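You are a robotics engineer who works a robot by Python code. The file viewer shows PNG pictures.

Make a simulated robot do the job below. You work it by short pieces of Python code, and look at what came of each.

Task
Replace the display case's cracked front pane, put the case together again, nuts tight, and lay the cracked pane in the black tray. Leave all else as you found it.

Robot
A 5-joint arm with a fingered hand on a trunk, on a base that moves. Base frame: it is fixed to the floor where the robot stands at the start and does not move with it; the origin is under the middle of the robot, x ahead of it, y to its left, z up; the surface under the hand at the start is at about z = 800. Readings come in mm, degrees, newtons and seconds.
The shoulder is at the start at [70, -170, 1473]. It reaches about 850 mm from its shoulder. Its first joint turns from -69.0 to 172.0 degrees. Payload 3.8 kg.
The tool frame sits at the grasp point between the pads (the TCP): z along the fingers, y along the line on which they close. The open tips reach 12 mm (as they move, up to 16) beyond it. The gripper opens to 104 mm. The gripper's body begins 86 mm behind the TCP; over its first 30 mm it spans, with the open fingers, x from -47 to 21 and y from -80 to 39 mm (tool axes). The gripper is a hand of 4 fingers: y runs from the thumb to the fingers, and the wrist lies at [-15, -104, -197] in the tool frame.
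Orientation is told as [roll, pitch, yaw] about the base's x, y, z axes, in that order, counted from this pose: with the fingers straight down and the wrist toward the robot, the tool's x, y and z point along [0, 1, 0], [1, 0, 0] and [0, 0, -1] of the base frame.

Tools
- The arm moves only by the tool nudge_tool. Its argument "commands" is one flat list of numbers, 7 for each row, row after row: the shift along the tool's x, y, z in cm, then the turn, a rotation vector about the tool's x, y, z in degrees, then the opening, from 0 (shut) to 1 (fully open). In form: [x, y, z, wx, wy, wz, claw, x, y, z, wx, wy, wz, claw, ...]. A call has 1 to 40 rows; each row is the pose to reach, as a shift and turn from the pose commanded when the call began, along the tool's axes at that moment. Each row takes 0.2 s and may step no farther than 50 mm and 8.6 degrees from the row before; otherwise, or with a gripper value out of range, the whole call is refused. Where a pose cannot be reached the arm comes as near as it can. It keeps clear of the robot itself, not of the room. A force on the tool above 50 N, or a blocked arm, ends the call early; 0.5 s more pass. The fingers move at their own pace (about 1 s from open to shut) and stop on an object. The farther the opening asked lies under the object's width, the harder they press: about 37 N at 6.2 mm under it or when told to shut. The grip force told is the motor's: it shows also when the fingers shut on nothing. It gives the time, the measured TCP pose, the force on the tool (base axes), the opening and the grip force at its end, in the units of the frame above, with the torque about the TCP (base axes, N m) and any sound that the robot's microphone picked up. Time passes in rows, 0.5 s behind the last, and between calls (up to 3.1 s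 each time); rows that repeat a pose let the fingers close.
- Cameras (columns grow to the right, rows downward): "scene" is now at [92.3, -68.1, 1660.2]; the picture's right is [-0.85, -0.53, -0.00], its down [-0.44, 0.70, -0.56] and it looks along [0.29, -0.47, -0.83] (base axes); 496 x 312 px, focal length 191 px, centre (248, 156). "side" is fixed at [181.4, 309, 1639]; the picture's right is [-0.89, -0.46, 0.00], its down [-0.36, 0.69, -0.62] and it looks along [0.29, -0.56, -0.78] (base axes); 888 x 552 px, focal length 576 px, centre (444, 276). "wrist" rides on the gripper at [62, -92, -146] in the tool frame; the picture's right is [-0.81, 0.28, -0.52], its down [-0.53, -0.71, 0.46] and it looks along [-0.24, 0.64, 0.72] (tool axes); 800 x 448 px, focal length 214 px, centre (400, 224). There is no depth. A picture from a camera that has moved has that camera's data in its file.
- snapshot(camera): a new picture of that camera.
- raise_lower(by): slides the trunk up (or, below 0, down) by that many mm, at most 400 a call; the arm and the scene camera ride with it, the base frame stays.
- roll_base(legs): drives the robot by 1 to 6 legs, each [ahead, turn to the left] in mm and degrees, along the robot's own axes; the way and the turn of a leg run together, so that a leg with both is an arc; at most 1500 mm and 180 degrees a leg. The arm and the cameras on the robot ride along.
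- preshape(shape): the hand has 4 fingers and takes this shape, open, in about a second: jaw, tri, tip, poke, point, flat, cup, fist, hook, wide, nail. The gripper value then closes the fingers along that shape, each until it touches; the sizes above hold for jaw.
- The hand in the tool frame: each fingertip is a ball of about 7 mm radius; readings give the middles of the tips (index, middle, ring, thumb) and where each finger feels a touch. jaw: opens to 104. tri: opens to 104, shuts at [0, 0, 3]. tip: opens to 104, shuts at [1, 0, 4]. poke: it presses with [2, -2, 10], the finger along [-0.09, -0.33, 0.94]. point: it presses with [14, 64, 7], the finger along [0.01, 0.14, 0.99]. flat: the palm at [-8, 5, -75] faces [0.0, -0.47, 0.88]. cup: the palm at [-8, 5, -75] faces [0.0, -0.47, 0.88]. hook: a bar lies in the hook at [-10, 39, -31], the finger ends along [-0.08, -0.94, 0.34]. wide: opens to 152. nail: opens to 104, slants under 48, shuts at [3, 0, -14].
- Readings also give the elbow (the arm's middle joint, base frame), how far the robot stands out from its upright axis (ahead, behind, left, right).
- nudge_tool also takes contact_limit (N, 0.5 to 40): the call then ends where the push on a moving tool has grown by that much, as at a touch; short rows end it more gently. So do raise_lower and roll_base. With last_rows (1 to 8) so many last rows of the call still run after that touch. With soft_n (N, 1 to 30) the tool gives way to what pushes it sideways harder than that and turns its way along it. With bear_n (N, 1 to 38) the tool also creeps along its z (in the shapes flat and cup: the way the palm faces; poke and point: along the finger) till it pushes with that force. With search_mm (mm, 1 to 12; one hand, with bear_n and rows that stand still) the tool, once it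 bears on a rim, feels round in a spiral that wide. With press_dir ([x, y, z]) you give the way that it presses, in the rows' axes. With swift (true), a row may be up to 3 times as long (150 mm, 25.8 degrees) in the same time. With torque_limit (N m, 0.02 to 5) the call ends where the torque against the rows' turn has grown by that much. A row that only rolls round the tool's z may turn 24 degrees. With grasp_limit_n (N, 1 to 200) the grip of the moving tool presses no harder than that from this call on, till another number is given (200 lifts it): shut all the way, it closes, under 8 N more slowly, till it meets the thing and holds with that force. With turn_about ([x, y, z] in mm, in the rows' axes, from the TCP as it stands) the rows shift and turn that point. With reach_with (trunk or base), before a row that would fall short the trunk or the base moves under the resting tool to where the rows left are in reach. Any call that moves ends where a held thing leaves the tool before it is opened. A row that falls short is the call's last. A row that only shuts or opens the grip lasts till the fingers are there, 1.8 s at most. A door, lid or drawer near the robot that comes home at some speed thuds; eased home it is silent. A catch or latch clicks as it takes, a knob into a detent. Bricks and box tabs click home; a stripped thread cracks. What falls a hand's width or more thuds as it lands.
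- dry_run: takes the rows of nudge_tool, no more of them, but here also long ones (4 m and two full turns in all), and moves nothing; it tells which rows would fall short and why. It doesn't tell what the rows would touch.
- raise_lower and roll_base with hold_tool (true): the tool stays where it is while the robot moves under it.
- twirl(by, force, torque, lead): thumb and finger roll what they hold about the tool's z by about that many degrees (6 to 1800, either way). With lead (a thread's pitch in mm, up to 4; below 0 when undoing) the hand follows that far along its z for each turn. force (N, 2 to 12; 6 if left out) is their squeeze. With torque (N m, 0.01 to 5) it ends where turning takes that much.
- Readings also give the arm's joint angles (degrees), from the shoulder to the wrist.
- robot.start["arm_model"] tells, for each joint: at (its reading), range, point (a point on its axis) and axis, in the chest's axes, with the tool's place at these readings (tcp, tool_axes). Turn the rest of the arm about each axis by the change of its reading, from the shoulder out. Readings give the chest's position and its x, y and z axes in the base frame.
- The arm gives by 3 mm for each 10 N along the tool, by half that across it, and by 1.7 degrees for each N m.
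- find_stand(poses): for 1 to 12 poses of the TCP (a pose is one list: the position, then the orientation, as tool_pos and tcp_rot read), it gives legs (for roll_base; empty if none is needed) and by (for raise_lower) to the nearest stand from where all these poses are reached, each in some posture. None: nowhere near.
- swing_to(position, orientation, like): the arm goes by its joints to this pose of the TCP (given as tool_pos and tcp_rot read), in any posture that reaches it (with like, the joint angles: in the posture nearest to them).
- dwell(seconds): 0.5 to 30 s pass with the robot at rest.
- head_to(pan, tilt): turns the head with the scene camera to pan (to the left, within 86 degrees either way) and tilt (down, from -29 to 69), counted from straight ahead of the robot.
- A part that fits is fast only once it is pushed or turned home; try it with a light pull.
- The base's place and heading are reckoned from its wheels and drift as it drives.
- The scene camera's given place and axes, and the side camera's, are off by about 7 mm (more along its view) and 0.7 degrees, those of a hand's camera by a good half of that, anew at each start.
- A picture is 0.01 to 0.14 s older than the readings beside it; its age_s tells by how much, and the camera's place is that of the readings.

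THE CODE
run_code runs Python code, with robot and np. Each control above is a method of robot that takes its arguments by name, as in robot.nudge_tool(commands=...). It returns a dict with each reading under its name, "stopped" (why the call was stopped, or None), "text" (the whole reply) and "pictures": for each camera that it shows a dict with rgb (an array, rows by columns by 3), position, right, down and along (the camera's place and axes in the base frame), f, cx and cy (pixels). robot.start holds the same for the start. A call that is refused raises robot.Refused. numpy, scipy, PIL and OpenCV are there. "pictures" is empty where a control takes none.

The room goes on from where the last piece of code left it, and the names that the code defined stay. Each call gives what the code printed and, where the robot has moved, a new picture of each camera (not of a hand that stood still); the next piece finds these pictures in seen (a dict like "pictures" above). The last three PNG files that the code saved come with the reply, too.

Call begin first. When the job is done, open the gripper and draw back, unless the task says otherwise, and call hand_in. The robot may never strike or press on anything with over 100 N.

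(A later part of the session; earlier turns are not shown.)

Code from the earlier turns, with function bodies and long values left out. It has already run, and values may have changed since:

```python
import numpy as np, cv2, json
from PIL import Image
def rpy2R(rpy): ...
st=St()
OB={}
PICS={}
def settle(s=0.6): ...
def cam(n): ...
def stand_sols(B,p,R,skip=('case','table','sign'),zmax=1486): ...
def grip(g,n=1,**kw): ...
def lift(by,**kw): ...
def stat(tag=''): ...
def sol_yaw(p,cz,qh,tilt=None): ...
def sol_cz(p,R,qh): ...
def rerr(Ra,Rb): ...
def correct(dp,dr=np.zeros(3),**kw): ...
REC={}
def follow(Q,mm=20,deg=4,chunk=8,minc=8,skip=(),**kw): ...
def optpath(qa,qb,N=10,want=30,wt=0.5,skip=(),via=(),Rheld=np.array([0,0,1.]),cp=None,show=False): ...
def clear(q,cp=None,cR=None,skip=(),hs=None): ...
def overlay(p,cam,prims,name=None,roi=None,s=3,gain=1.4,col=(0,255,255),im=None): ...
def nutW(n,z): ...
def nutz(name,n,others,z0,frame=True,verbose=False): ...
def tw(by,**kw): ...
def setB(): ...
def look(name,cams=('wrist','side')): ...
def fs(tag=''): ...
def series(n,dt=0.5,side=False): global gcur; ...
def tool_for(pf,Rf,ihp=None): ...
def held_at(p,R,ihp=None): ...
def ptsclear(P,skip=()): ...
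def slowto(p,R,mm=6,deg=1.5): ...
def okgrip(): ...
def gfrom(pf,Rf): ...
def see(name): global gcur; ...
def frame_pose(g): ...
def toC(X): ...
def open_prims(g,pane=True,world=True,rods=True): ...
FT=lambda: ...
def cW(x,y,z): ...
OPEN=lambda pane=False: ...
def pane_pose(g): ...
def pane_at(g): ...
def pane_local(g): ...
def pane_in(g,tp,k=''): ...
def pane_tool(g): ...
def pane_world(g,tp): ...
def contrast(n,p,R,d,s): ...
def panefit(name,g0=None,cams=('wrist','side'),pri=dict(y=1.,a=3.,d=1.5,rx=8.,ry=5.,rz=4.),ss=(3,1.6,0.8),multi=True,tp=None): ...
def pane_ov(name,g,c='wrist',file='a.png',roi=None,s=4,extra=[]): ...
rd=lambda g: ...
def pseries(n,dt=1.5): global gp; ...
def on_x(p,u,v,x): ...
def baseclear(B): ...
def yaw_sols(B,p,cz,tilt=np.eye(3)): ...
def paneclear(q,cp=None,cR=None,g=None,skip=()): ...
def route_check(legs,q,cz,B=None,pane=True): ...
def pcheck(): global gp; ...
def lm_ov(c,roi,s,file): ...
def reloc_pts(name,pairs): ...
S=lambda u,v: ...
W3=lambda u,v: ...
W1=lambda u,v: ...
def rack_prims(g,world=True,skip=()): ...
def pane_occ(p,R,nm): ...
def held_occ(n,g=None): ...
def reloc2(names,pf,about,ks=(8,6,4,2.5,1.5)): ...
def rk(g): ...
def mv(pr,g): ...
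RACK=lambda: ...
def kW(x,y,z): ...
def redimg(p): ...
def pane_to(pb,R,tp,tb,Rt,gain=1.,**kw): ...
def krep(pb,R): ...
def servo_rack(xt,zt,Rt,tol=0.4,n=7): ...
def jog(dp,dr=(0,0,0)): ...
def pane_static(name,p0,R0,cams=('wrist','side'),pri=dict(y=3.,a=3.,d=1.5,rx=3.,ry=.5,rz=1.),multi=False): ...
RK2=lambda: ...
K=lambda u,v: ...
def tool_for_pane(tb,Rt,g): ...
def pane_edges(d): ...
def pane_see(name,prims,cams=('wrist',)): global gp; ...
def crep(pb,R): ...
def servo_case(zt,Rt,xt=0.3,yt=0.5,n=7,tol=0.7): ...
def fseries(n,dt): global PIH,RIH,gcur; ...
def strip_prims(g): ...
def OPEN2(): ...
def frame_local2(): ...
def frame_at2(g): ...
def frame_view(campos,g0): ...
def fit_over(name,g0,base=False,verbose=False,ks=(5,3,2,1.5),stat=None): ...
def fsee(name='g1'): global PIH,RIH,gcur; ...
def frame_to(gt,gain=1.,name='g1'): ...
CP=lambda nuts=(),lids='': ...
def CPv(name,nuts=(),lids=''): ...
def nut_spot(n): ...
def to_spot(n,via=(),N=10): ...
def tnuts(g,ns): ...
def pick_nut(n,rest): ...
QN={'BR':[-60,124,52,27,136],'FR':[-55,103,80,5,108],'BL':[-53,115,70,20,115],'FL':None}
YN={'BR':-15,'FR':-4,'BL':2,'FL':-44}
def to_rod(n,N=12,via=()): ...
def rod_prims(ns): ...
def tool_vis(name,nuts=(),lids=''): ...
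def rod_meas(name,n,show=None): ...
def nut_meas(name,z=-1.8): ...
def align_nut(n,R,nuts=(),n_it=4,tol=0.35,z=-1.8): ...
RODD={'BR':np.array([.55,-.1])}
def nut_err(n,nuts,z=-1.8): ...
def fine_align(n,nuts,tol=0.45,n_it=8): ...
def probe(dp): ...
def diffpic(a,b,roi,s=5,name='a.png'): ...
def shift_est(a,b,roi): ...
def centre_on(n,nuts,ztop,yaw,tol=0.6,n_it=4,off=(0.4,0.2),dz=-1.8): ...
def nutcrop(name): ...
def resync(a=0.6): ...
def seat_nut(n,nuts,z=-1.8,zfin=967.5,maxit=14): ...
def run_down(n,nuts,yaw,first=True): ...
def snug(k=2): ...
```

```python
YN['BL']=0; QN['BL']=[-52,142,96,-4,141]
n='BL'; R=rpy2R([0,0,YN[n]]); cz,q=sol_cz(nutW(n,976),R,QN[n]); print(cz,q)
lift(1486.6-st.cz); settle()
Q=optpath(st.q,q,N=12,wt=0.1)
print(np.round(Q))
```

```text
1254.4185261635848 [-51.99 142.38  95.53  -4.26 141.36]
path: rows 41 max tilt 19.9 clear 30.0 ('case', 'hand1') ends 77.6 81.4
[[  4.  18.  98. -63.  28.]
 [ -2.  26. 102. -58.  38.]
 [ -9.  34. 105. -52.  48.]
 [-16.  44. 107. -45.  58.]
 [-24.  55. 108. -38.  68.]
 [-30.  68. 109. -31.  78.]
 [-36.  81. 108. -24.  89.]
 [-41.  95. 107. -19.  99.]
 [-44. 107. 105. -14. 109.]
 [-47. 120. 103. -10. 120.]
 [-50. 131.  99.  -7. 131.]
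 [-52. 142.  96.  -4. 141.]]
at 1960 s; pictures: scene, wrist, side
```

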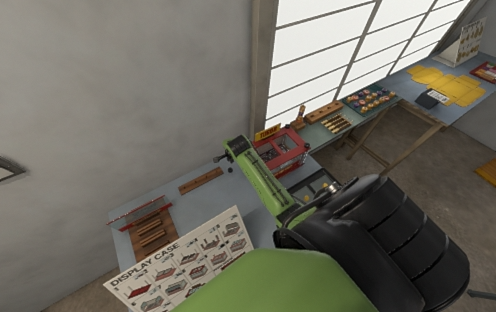

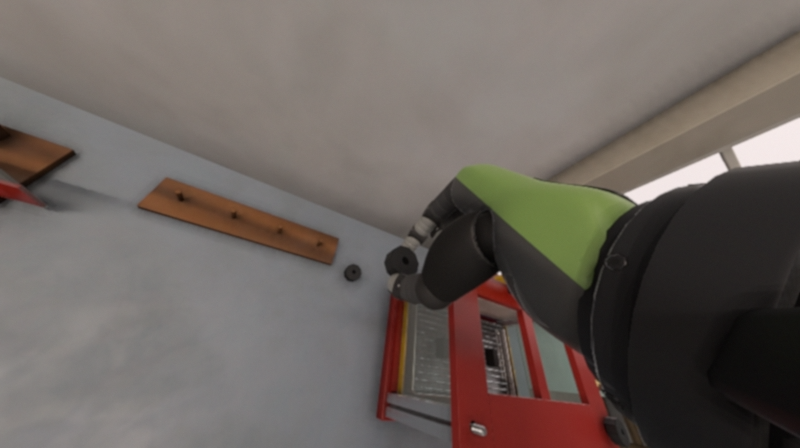

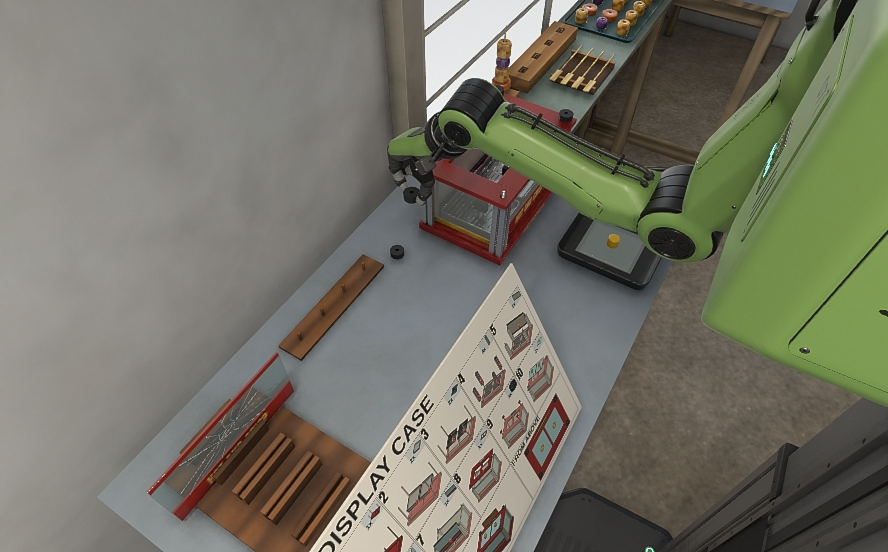

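```python
follow(Q,minc=20); settle(); fs()
assert st.r['width']>15
lift(cz+85-st.cz); settle()
pv,Rv=tool_vis('u1',('BR','FR')); e=(nutW('BL',0)-R@[1.4,1.5,0]-pv)*[1,1,0]; print('pre',pv,e,rerr(R,Rv))
if np.hypot(e[0],e[1])>1: correct(e*.9); settle()
lift(cz+41-st.cz,contact_limit=2); settle()
pv,Rv,e,d,pn_=align_nut('BL',R,('BR','FR'),n_it=3,z=-2.5)
overlay(PICS['u1_wrist'],cam('u1_wrist'),rod_prims(['BL']),'a.png',(340,225,450,335),9,gain=1.6);
```

```text
t 1969.8 z 1206.1 F [-0.42, 0.32, -0.09] M [0.0, -0.01, 0.0] w 23.9 gf 8.4 tips [[0.7, 19.4, 4.4], [-9.5, -2.7, -59.3], [-25.5, -3.7, -66.5], [0.5, -18.0, 3.0]] ['touch: [[0.6, 13.8, 4.7], -, -, [0.4, -11.8, 3.7]]']
pre [ 569.17 -378.5  1059.08] [-1.01 -0.46 -0.  ] [ 0.04 -0.1  -0.1 ]
rod [-0.39 -1.01] cov 1.20 bad 0.06 nut [ 1.65  1.59 -2.5 ] err [-0.34 -1.95 -0.  ] rot [ 0.15 -0.23 -0.06] z 1016.0
rod [-0.4  -0.79] cov 1.18 bad 0.00 nut [ 1.79  2.31 -2.5 ] err [-1.01  0.35 -0.  ] rot [ 0.17 -0.21 -0.05] z 1015.9
rod [-0.35 -0.85] cov 1.21 bad 0.00 nut [ 1.19  1.88 -2.5 ] err [ 0.33 -0.34 -0.  ] rot [ 0.1  -0.2  -0.13] z 1016.2
at 1982 s; pictures: scene, wrist, side, a.png
```

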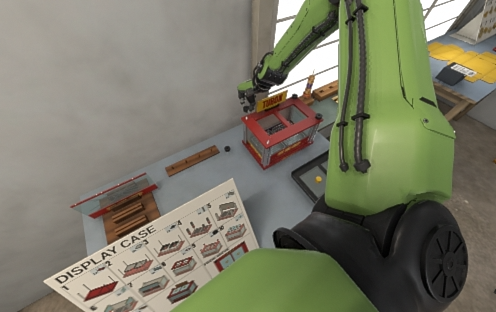

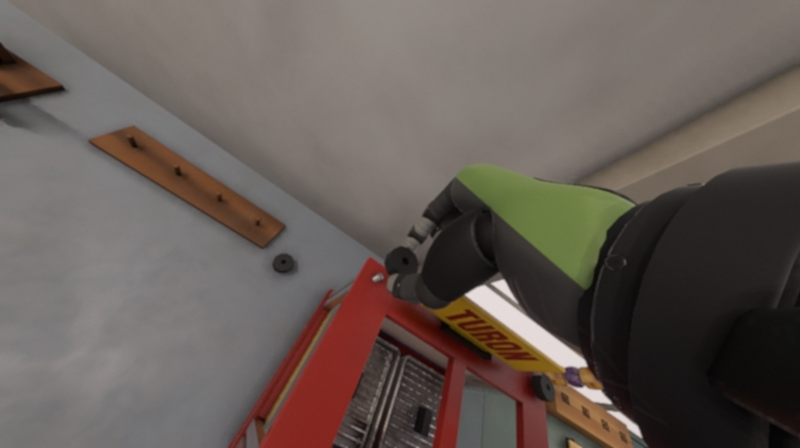

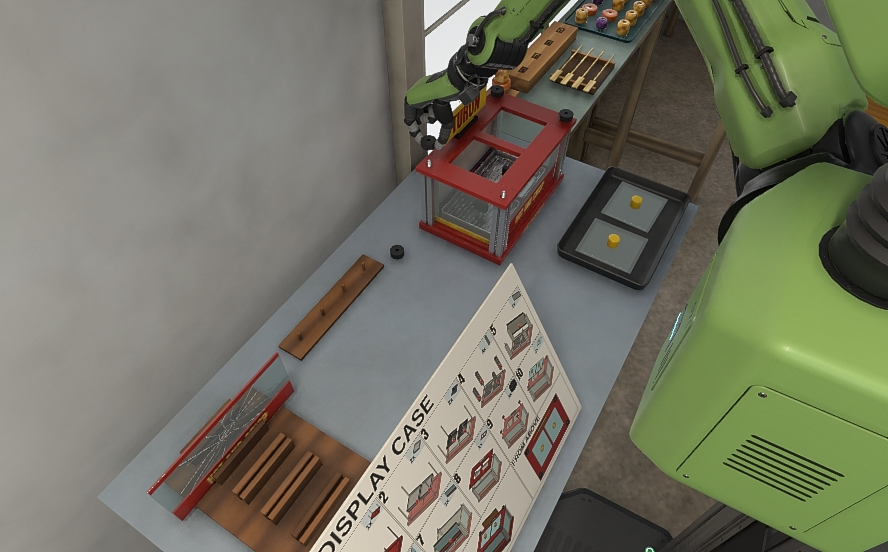

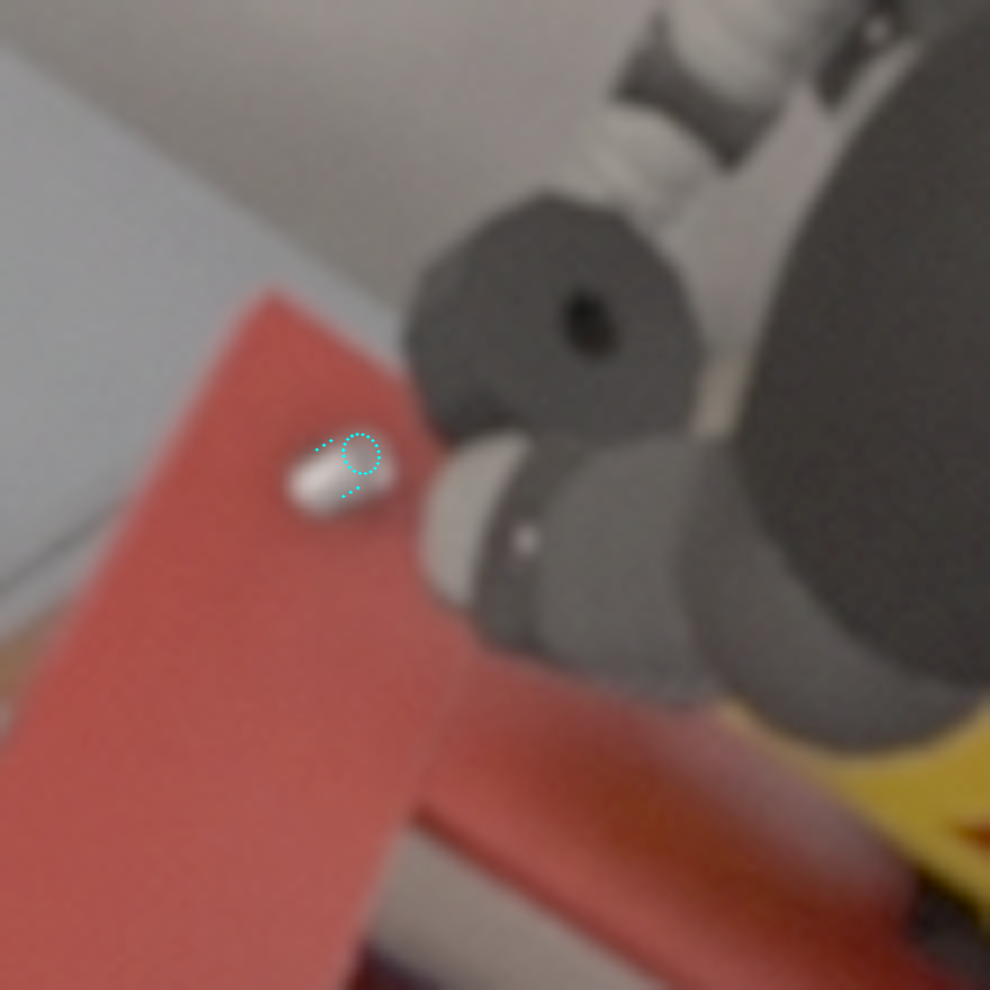

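```python
RODD['BL']=np.array([0.4,-0.75]); st.fv_z=pv[2]+0.7
e,zb,F0=seat_nut('BL',('BR','FR'),z=-2.5); fs()
```

```text
err [ 0.56 -0.14] collar z 975.8 nut [ 0.85  2.37 -1.8 ]
err [ 0.49 -0.13] collar z 975.8 nut [ 0.86  2.36 -1.8 ]
err [-0.47  0.81] collar z 975.7 nut [ 0.87  2.4  -1.8 ]
err [ 0.3  -1.11] collar z 975.5 nut [ 1.49  2.03 -1.8 ]
err [-0.4   0.82] collar z 976.6 nut [ 1.26  2.21 -1.8 ]
err [0.41 0.17] collar z 977.2 nut [ 0.91  1.48 -1.8 ]
touchdown [(0.9, np.float64(986.1), [0.3, 0.0, 0.1]), (1.8, np.float64(984.5), [0.4, 0.0, -0.2]), (2.7, np.float64(982.8), [0.6, -0.5, -0.3]), (3.6, np.float64(983.6), [-0.0, -0.4, -0.2]), (4.0, np.float64(983.6), [0.1, -0.1, -0.1])]
0 err [-0.32 -0.31] collar 970.6 nut [1.57 1.81] F [ 0.14 -0.12 -0.09]
touchdown [(0.9, np.float64(981.6), [0.7, -0.2, 0.1]), (1.8, np.float64(980.9), [0.3, 0.0, -0.3]), (2.7, np.float64(980.9), [0.1, -0.1, -0.4]), (3.6, np.float64(979.4), [0.7, 0.1, -0.3]), (4.0, np.float64(979.4), [1.4, 0.7, -2.1])]
1 err [0.81 0.27] collar 965.8 nut [1.18 1.14] F [ 1.39  0.66 -2.11]
 t 2003.4 z 979.4 F [1.09, 0.75, -2.04] M [-0.02, 0.0, 0.0] w 24.3 gf 8.2 tips [[-0.4, 19.1, 3.6], [-9.5, -2.7, -59.3], [-25.5, -3.7, -66.5], [-0.7, -17.8, 3.3]] ['touch: [[0.2, 14.0, 3.2], -, -, [-0.2, -13.2, 3.2]]']
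at 2003 s; pictures: scene, wrist, side
```

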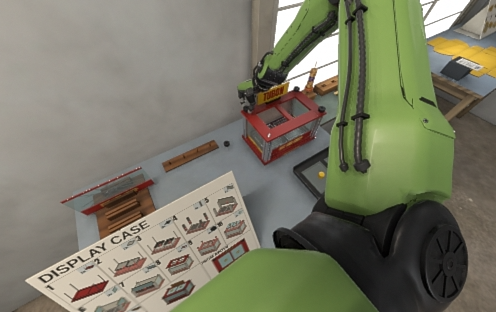

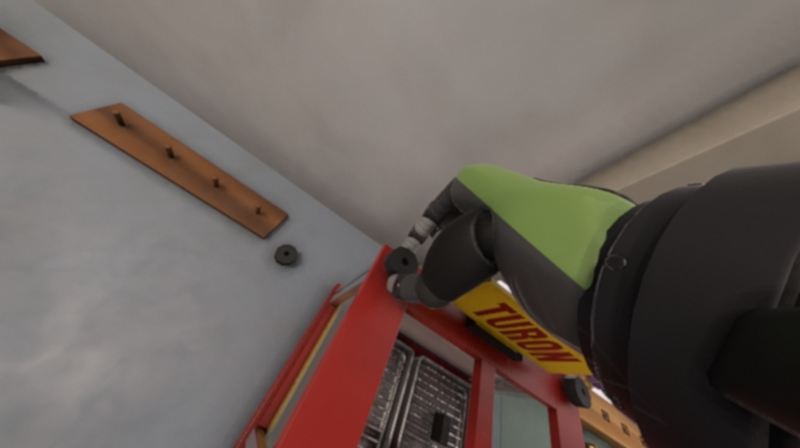

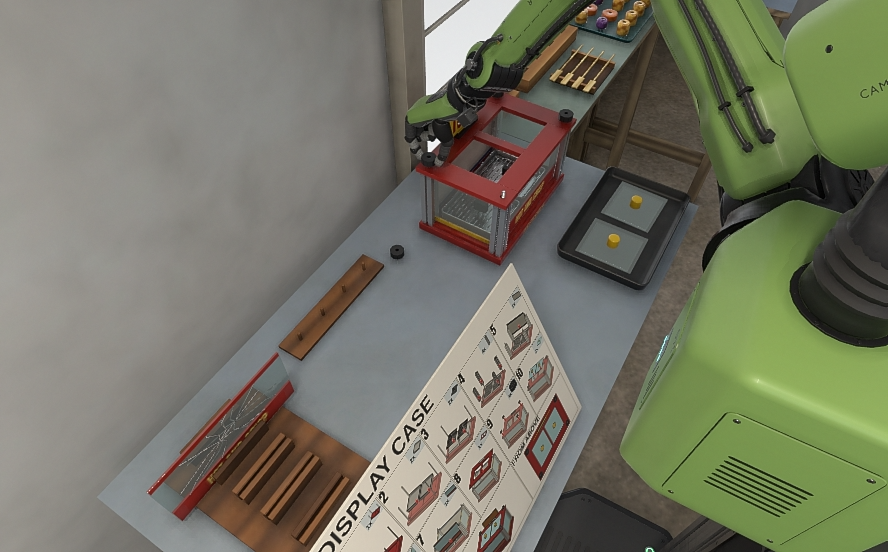

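```python
run_down('BL',('BR','FR'),0)
snug(1); stat()
```

```text
twirl 200 {'force': 8} | contact_force: [0.7, 0.2, -0.2] | width: 34.7 | grasp_force: 0.1 | fingers rolled: 198.0 | strokes: 5 | pos [ 568.27 -379.2   976.6 ] [-0.1, 0.1, -1.3]
nut top 981.5 tcp 978.4 nut [ 1.24  0.67 -3.09]
twirl 360 {'force': 8} | contact_force: [0.3, -0.3, 0.4] | mean force: [-0.17, -0.17, 0.06] | width: 32.9 | grasp_force: 0.1 | fingers rolled: 359.0 | strokes: 9 | pos [ 568.89 -380.48  980.  ] [0.1, 0.1, -1.2]
nut top 980.4 tcp 979.3 nut [ 1.46  0.55 -1.15]
twirl 360 {'force': 8} | contact_force: [-0.4, 0.4, 1.1] | mean force: [0.46, -0.78, -0.14] | width: 30.9 | grasp_force: 0.1 | fingers rolled: 365.0 | strokes: 9 | pos [ 568.68 -379.99  977.2 ] [0.0, 0.1, -1.2]
nut top 979.1 tcp 977.8 nut [ 1.32  1.12 -1.37]
twirl 360 {'force': 8} | contact_force: [0.2, 0.0, 0.0] | mean force: [1.15, -0.02, 0.1] | width: 32.3 | grasp_force: 0.1 | fingers rolled: 287.0 | strokes: 7 | stopped: it turns too hard, or the strokes slip, at about 0.28 N m | pos [ 569.27 -379.17  975.9 ] [-0.2, 0.1, -1.4]
nut top 978.5 tcp 976.7 nut [ 0.31  0.94 -1.78]
twirl 60 {'force': 12} | contact_force: [0.7, 0.0, -0.9] | mean force: [0.6, -0.05, 0.08] | width: 33.1 | grasp_force: 0.1 | fingers rolled: 45.0 | strokes: 2 | stopped: it turns too hard, or the strokes slip, at about 0.30 N m | pos [ 569.46 -378.77  975.1 ] [-0.1, 0.1, -1.4]
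 t 2086.2 pos [ 569.75 -378.46  975.1 ] rot [-0.1, 0.1, -1.4] F [0.15, -0.01, -0.21] M [0.02, 0.01, 0.02] w 46.7 gf 0.0 | cmd [ 568.9  -378.47  975.88] [-0.14  0.11 -0.03] dq [-0.35  0.28 -0.1  -0.18  0.26] cz 1256.3/1259.6 []
at 2086 s; pictures: scene, wrist, side, b.png
```

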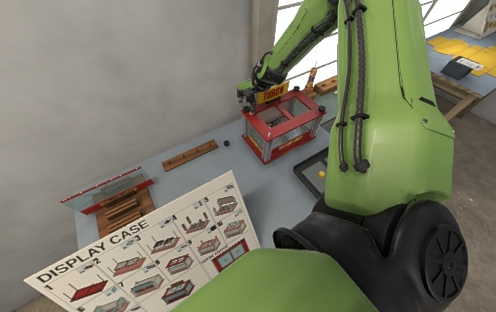

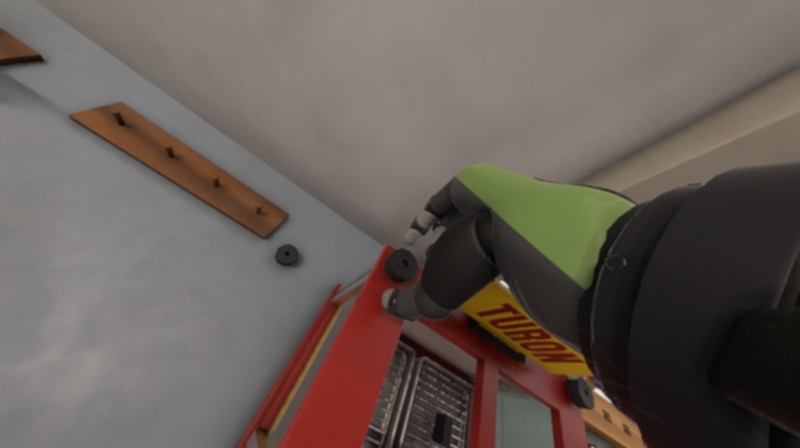

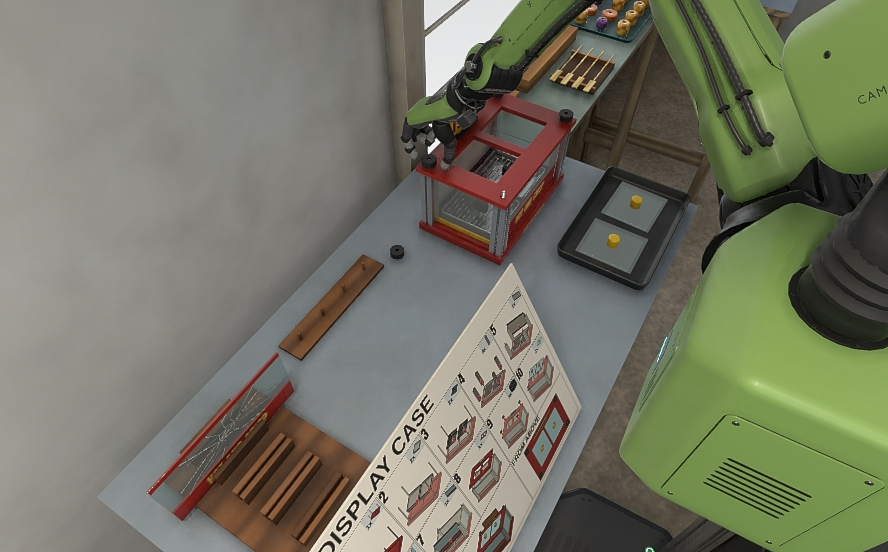

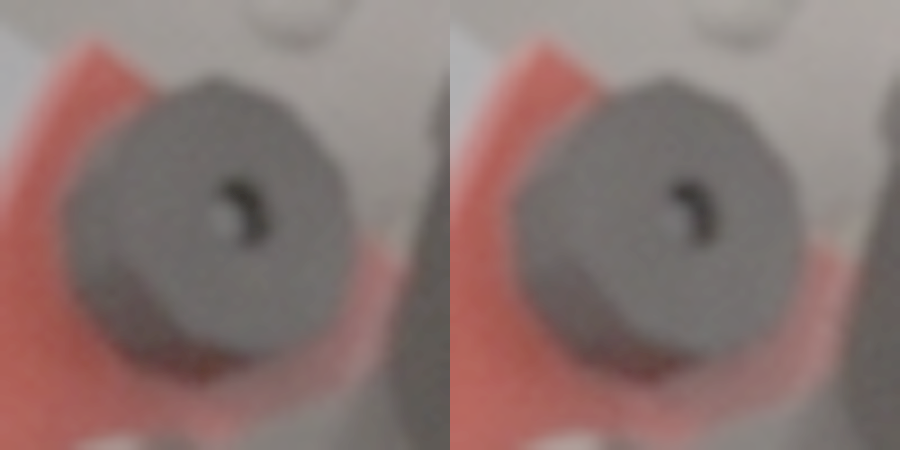

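```python
lift(70,contact_limit=3); settle()
n='FL'; y_,q_=sol_yaw(nut_spot(n),1288,REC['nut'+n]['q']); print(y_,q_)
print(min(clear(q_,np.array([st.B[0],st.B[1],c]),skip=('table','pegs','nut'+n)) for c in range(1288,1487,10)))
print(min(clear(q_,np.array([st.B[0],st.B[1],c]),skip=('table','nut'+n)) for c in range(1288,1487,10)))
lift(1486.6-st.cz); settle()
Q=optpath(st.q,q_,N=12,wt=0.05); print(np.round(Q))
```

```text
-18.908495962519044 [ 20.17  10.88  81.08 -65.83  17.13]
(28.725027511202654, 'frame', 'hand4')
(25.67501260704512, 'pegs', 'hand0')
path: rows 44 max tilt 28.2 clear 38.0 ('sign', 'hand0') ends 82.1 71.9
[[-48. 130. 101.  -8. 130.]
 [-43. 118. 105. -11. 120.]
 [-39. 105. 108. -16. 109.]
 [-34.  91. 110. -20.  98.]
 [-28.  77. 111. -25.  88.]
 [-22.  64. 111. -31.  77.]
 [-16.  51. 109. -36.  67.]
 [ -9.  40. 106. -42.  57.]
 [ -2.  30. 101. -49.  47.]
 [  6.  23.  96. -54.  37.]
 [ 13.  16.  89. -60.  27.]
 [ 20.  11.  81. -66.  17.]]
at 2095 s; pictures: scene, wrist, side
```

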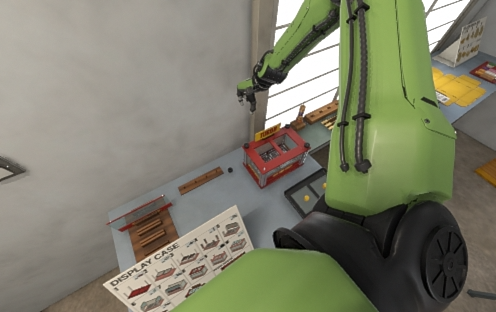

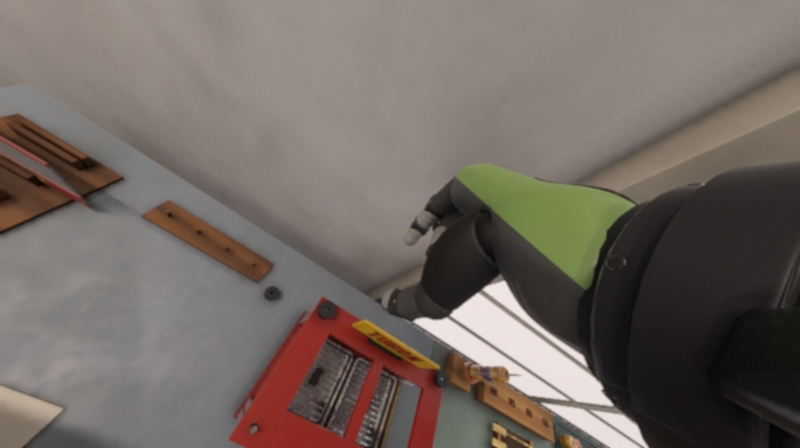

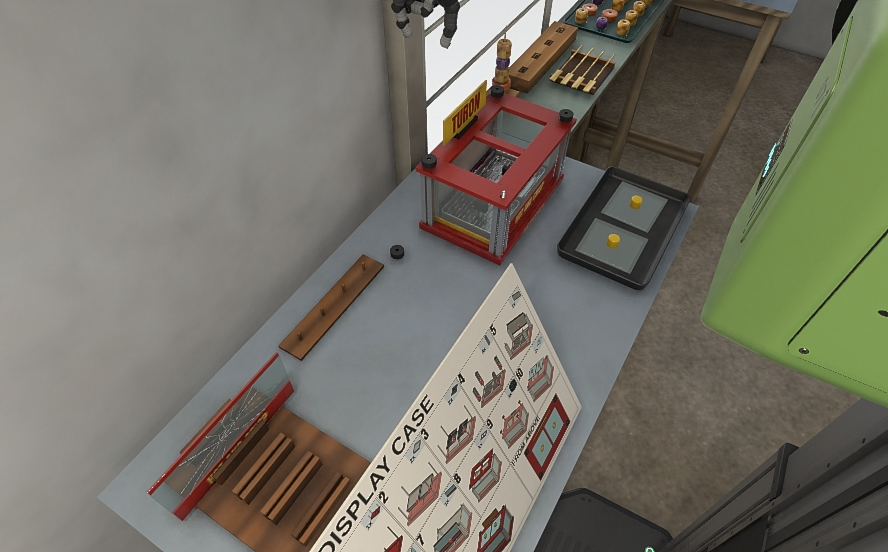

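```python
print(OB['case'])
follow(Q,minc=20); settle()
lift(1288+28-st.cz); settle()
gN=pick_nut('FL',['FL'])
for yw in (-55,-44,-35,-25,-15,-5,5,15):
    print(yw,[(o[0],o[1],round(o[2][0]),o[2][1:],o[3]) for o in stand_sols(st.B,nutW('FL',976),rpy2R([0,0,yw]),skip=('case','frame'))])
```

```text
(array([ 485.91, -496.92,  890.5 ]), array([ 92. , 142. ,  87.5]), array([[ 1.  ,  0.07,  0.  ],
       [-0.07,  1.  ,  0.  ],
       [ 0.  ,  0.  ,  1.  ]]))
err [  0.55  -2.38 -35.12] [-0.06  0.19  0.12] med 0.15 n 42
err [  0.1   -0.19 -34.63] [-0.1   0.17  0.1 ] med 0.17 n 43
at nut [ 0.28  0.05 -0.31] [-0.06  0.14  0.1 ]
 t 2118.0 z 814.0 F [-0.04, 0.18, 0.05] M [0.01, -0.02, -0.01] w 23.4 gf 7.9 tips [[0.8, 18.4, 2.9], [-8.2, -3.2, -58.3], [-25.3, -5.1, -65.1], [0.2, -17.7, 3.5]] ['touch: [[0.9, 14.9, 3.5], -, -, [-0.5, -12.4, 2.0]]']
 t 2120.3 z 843.7 F [-0.08, 0.2, -0.14] M [-0.04, 0.01, -0.02] w 22.2 gf 7.9 tips [[0.8, 18.4, 2.9], [-8.1, -2.7, -59.1], [-24.7, -3.8, -66.1], [1.7, -18.8, 3.1]] ['touch: [[0.7, 14.5, 3.3], -, -, [0.8, -12.7, 2.7]]']
x=1.75(0.45) y=1.07(0.69) z=-2.16(1.06) rx=-0.21(1.62) ry=0.25(2.22)
   _tool 12 / 16 med 0.08 
-55 [(1347, [1, 31, 123, -103, 59], 104, ('sign', 'hand2'), 131)]
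-44 [(1432, [-7, 29, 113, -81, 53], 99, ('sign', 'hand2'), 171)]
-35 []
-25 []
-15 [(1356, [-60, 127, 121, -42, 138], 89, ('sign', 'hand2'), 135)]
-5 [(1344, [-54, 119, 121, -33, 122], 88, ('sign', 'hand2'), 130)]
5 [(1342, [-51, 115, 118, -24, 110], 89, ('sign', 'hand2'), 128)]
15 [(1341, [-50, 113, 115, -14, 100], 92, ('sign', 'hand2'), 128)]
at 2120 s; pictures: scene, wrist, side, a.png
```

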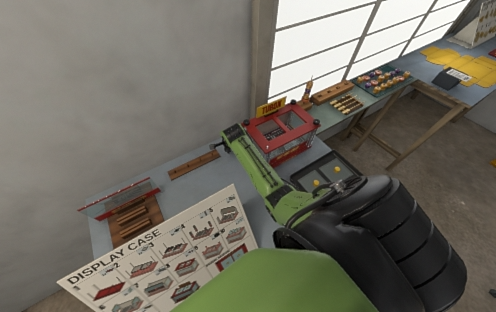

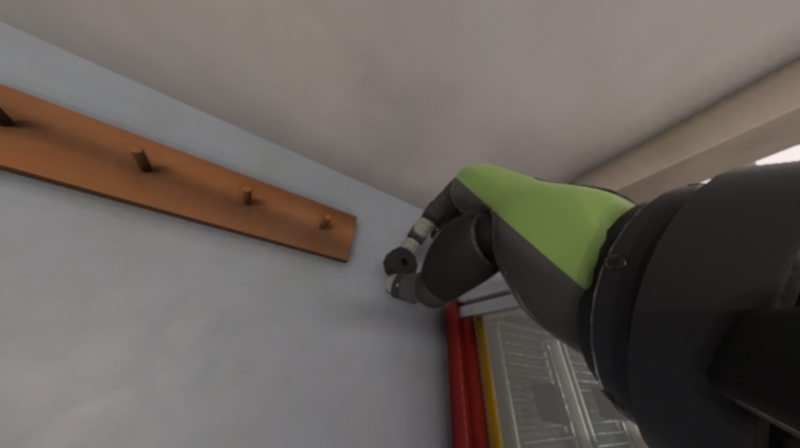

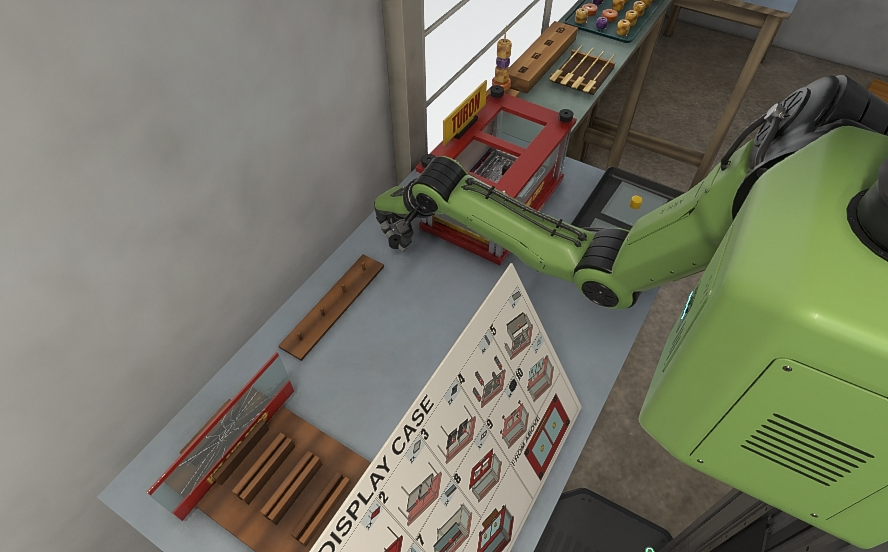

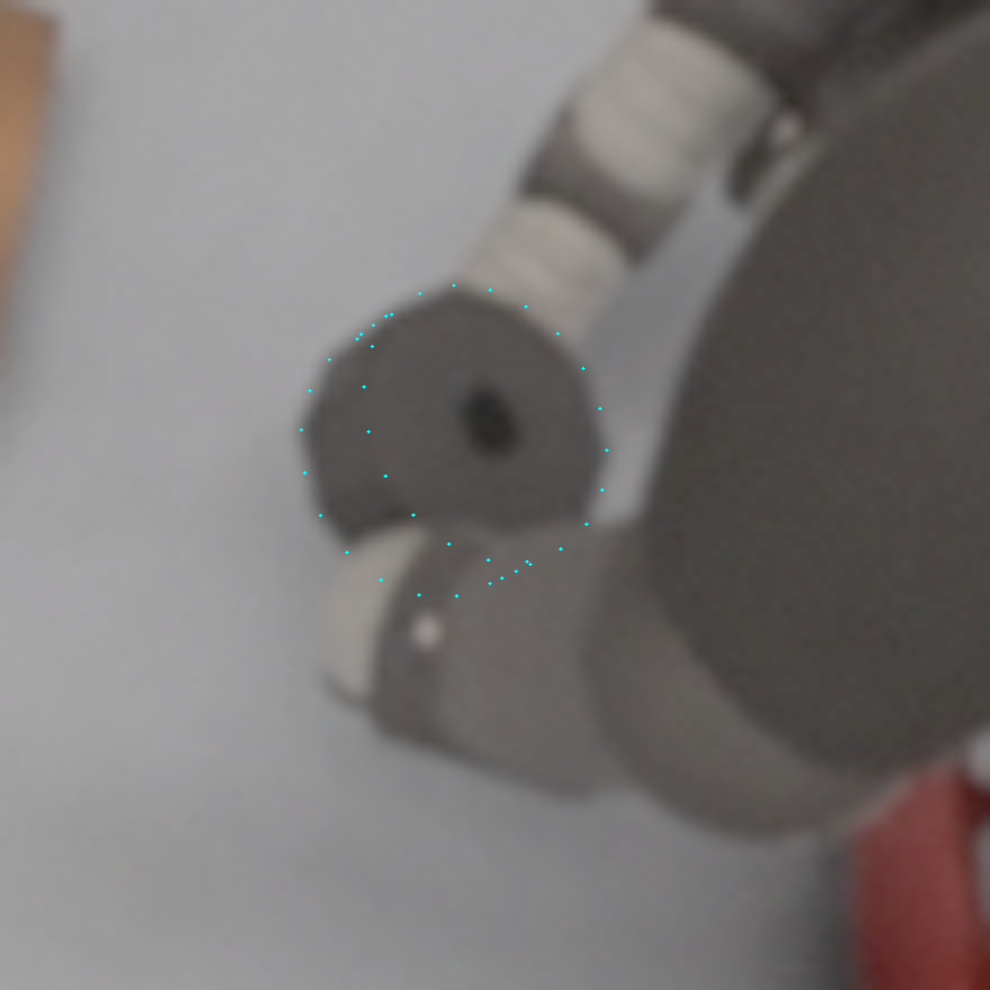

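```python
YN['FL']=3; QN['FL']=[-51,115,118,-24,110]
RN=to_rod('FL')
pv,Rv,e,d,pn_=align_nut('FL',RN,('BR','FR','BL'),n_it=3,z=-2)
overlay(PICS['u1_wrist'],cam('u1_wrist'),rod_prims(['FL']),'a.png',(340,225,450,335),9,gain=1.6);
```

```text
FL 1341.8721496551414 [-51.84 115.59 118.84 -25.97 112.19]
path: rows 41 max tilt 17.4 clear 27.2 ('sign', 'hand0') ends 68.7 130.8
 t 2131.3 z 1119.0 F [-0.02, 0.32, -0.2] M [0.0, -0.02, 0.0] w 22.4 gf 8.0 tips [[-0.2, 18.1, 4.2], [-8.2, -3.1, -58.8], [-24.7, -3.8, -66.1], [-0.5, -19.2, 2.7]] ['touch: [[0.5, 13.6, 4.1], -, -, [0.0, -13.3, 2.8]]']
descent (89.00909045094188, 'sign', 'hand2')
rod [-0.06 -0.16] cov 1.16 bad 0.00 nut [ 0.8   1.14 -2.  ] err [ 0.08 -0.71 -0.  ] rot [ 0.23  0.11 -0.04] z 1016.7
rod [ 0.04 -0.26] cov 1.16 bad 0.00 nut [ 0.83  1.18 -2.  ] err [-0.1  -0.09 -0.  ] rot [ 0.21  0.05 -0.05] z 1016.4
at 2135 s; pictures: scene, wrist, side, a.png
```

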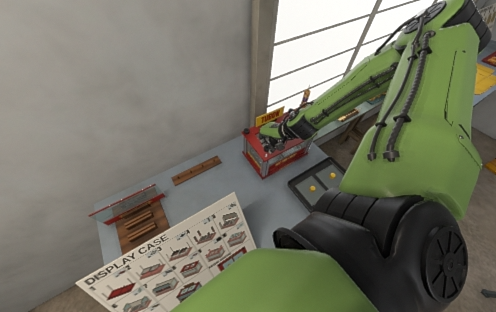

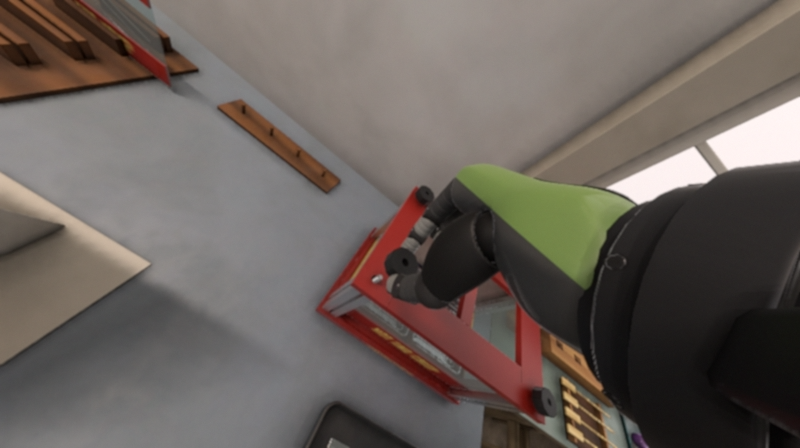

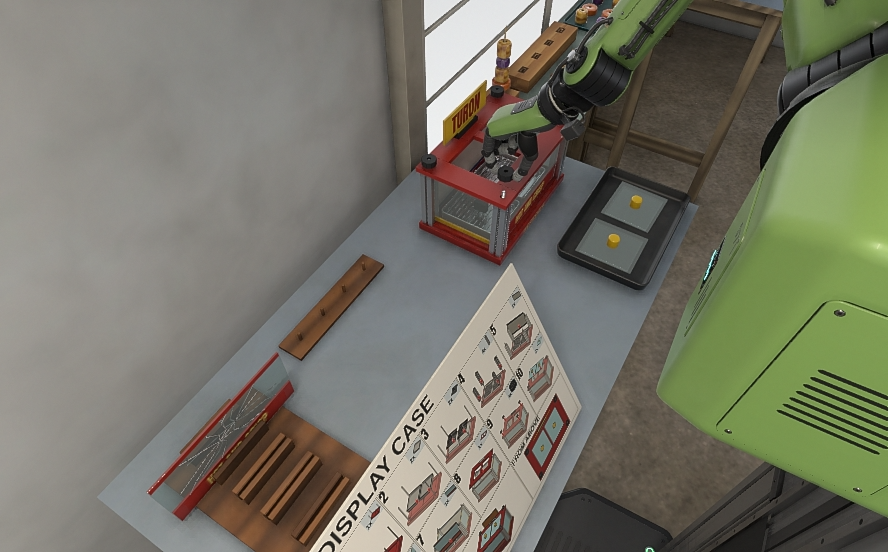

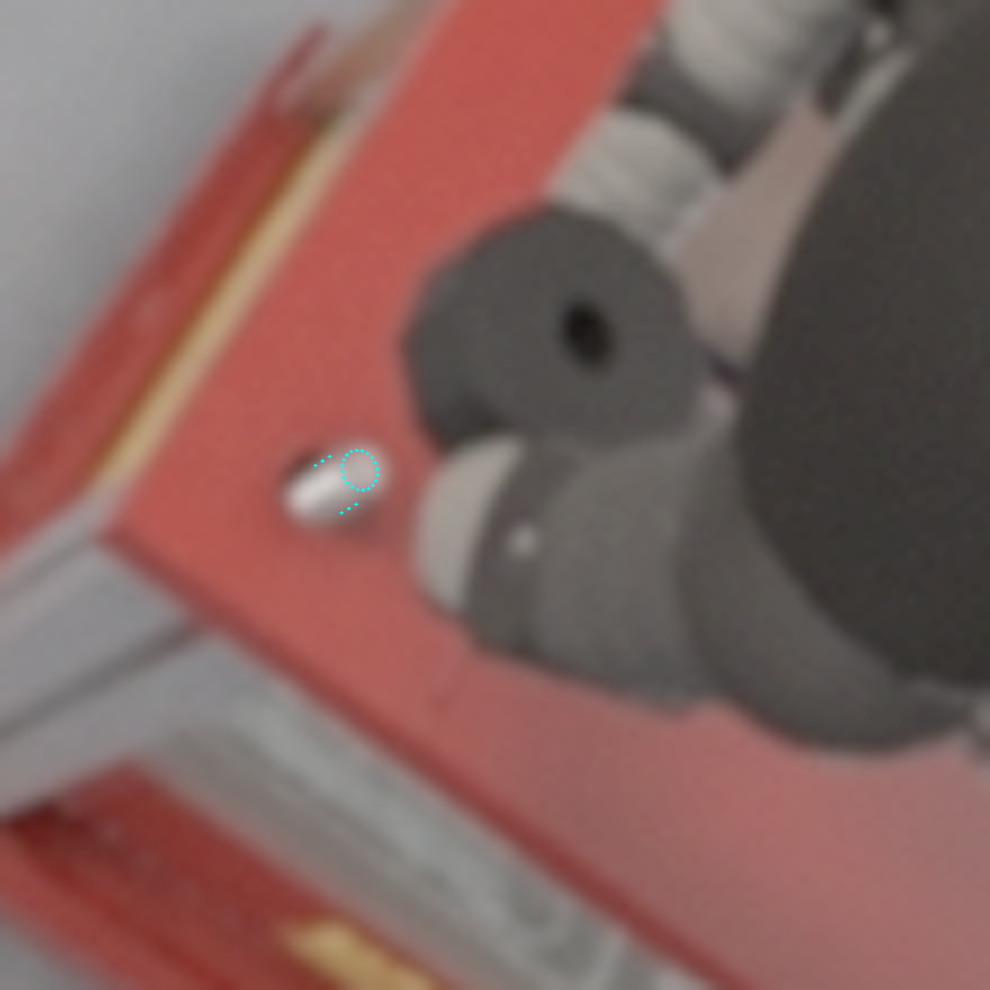

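```python
RODD['FL']=np.array([0.6,-0.1]); st.fv_z=pv[2]
e,zb,F0=seat_nut('FL',('BR','FR','BL'),z=-2); fs()
```

```text
err [0.26 0.27] collar z 976.9 nut [ 0.56  1.05 -1.8 ]
touchdown [(0.9, np.float64(985.4), [0.0, -0.4, -0.1]), (1.8, np.float64(984.6), [0.7, -0.2, -0.1]), (2.7, np.float64(984.2), [0.2, -0.3, 0.1]), (3.6, np.float64(983.3), [0.1, -0.1, -0.1]), (4.0, np.float64(983.4), [-0.1, 0.0, -0.5])]
0 err [0.68 0.28] collar 969.9 nut [0.6  0.86] F [-0.11  0.01 -0.48]
touchdown [(0.9, np.float64(982.3), [0.2, -0.3, -0.4]), (1.8, np.float64(981.6), [0.4, 0.6, 0.2]), (2.7, np.float64(978.5), [0.1, -0.3, -0.0]), (3.6, np.float64(978.9), [1.3, 1.1, -1.2]), (4.0, np.float64(978.9), [1.2, 0.6, -1.5])]
1 err [0.51 0.02] collar 965.7 nut [0.95 1.04] F [ 1.25  0.55 -1.51]
 t 2150.2 z 978.9 F [1.34, 0.75, -1.56] M [0.01, 0.01, -0.02] w 21.8 gf 8.0 tips [[-0.2, 18.1, 4.2], [-8.2, -3.1, -58.8], [-24.7, -3.8, -66.1], [-0.5, -18.2, 3.1]] ['touch: [[0.1, 13.4, 4.4], -, -, [0.6, -12.9, 2.8]]']
at 2150 s; pictures: scene, wrist, side
```

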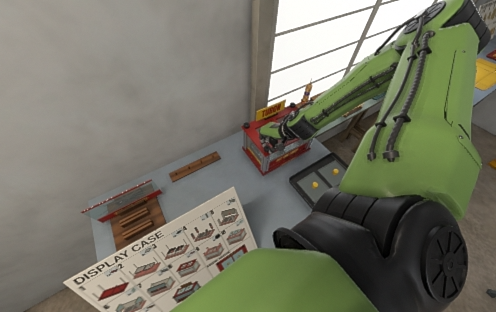

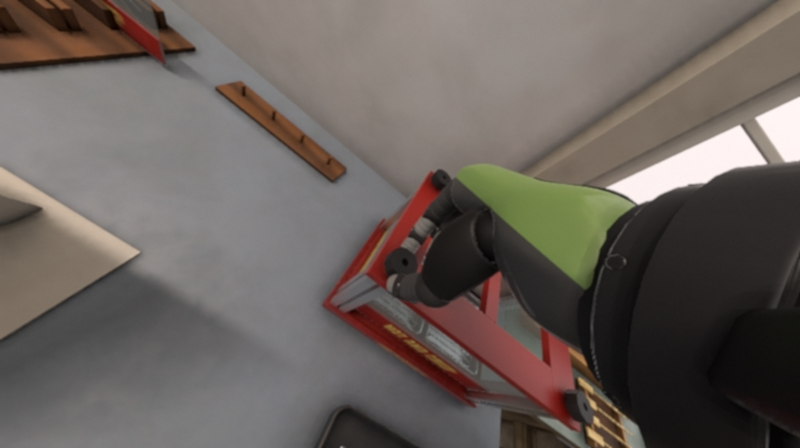

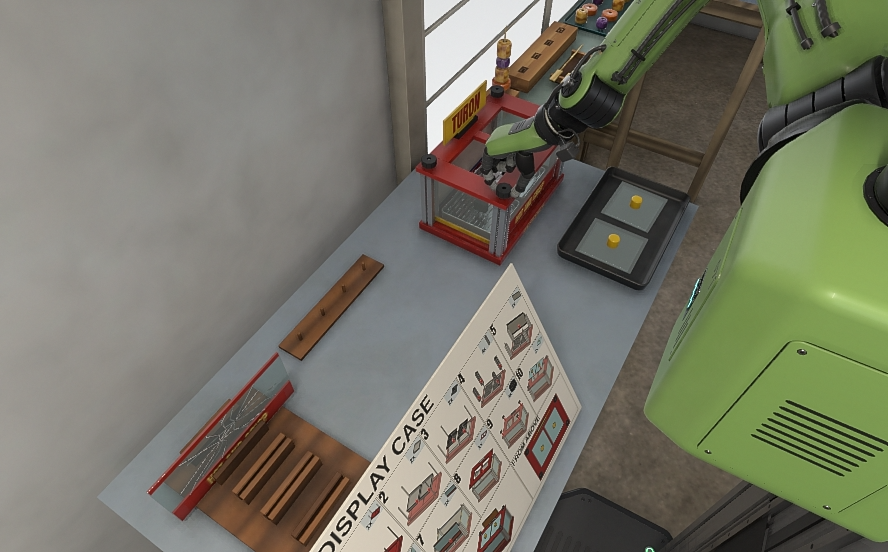

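```python
run_down('FL',('BR','FR','BL'),3)
snug(1); stat()
```

```text
twirl 200 {'force': 8} | contact_force: [-0.9, -0.2, 0.3] | width: 31.4 | grasp_force: 0.1 | fingers rolled: 198.0 | strokes: 5 | pos [ 419.4  -368.58  978.4 ] [-0.2, -0.1, 1.8]
nut top 980.6 tcp 978.5 nut [ 0.78  1.14 -2.04]
twirl 360 {'force': 8} | contact_force: [-0.5, -0.9, 0.0] | mean force: [-0.11, -0.37, -0.05] | width: 30.7 | grasp_force: 0.0 | fingers rolled: 363.0 | strokes: 9 | pos [ 419.27 -367.09  977.2 ] [-0.2, 0.1, 1.7]
nut top 979.3 tcp 978.4 nut [-0.08  1.48 -0.91]
twirl 360 {'force': 8} | contact_force: [-1.0, 0.4, 0.3] | mean force: [-0.61, 0.12, 0.27] | width: 31.1 | grasp_force: 0.1 | fingers rolled: 363.0 | strokes: 9 | pos [ 420.69 -368.06  977.6 ] [-0.2, 0.1, 1.7]
nut top 978.0 tcp 977.3 nut [ 0.54  0.77 -0.71]
twirl 360 {'force': 8} | contact_force: [-0.1, -0.3, -0.4] | mean force: [0.1, 0.15, 0.09] | width: 34.5 | grasp_force: 0.0 | fingers rolled: 287.0 | strokes: 7 | stopped: it turns too hard, or the strokes slip, at about 0.25 N m | pos [ 420.71 -368.66  974.5 ] [-0.2, 0.0, 1.7]
nut top 977.3 tcp 975.3 nut [ 0.75  0.49 -2.02]
twirl 60 {'force': 12} | contact_force: [-0.8, -0.4, -0.5] | mean force: [0.57, -0.15, 0.27] | width: 30.8 | grasp_force: 0.0 | fingers rolled: 46.0 | strokes: 2 | stopped: it turns too hard, or the strokes slip, at about 0.27 N m | pos [ 420.32 -369.16  974.7 ] [-0.2, 0.0, 1.7]
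 t 2234.2 pos [ 420.51 -369.06  974.7 ] rot [-0.2, 0.0, 1.7] F [0.01, 0.15, 0.37] M [0.01, -0.01, 0.03] w 44.6 gf 0.1 | cmd [ 420.83 -367.55  975.8 ] [-0.09  0.09  3.02] dq [-0.07 -0.1   0.11 -0.32 -0.14] cz 1341.8/1342.3 []
at 2234 s; pictures: scene, wrist, side, b.png
```

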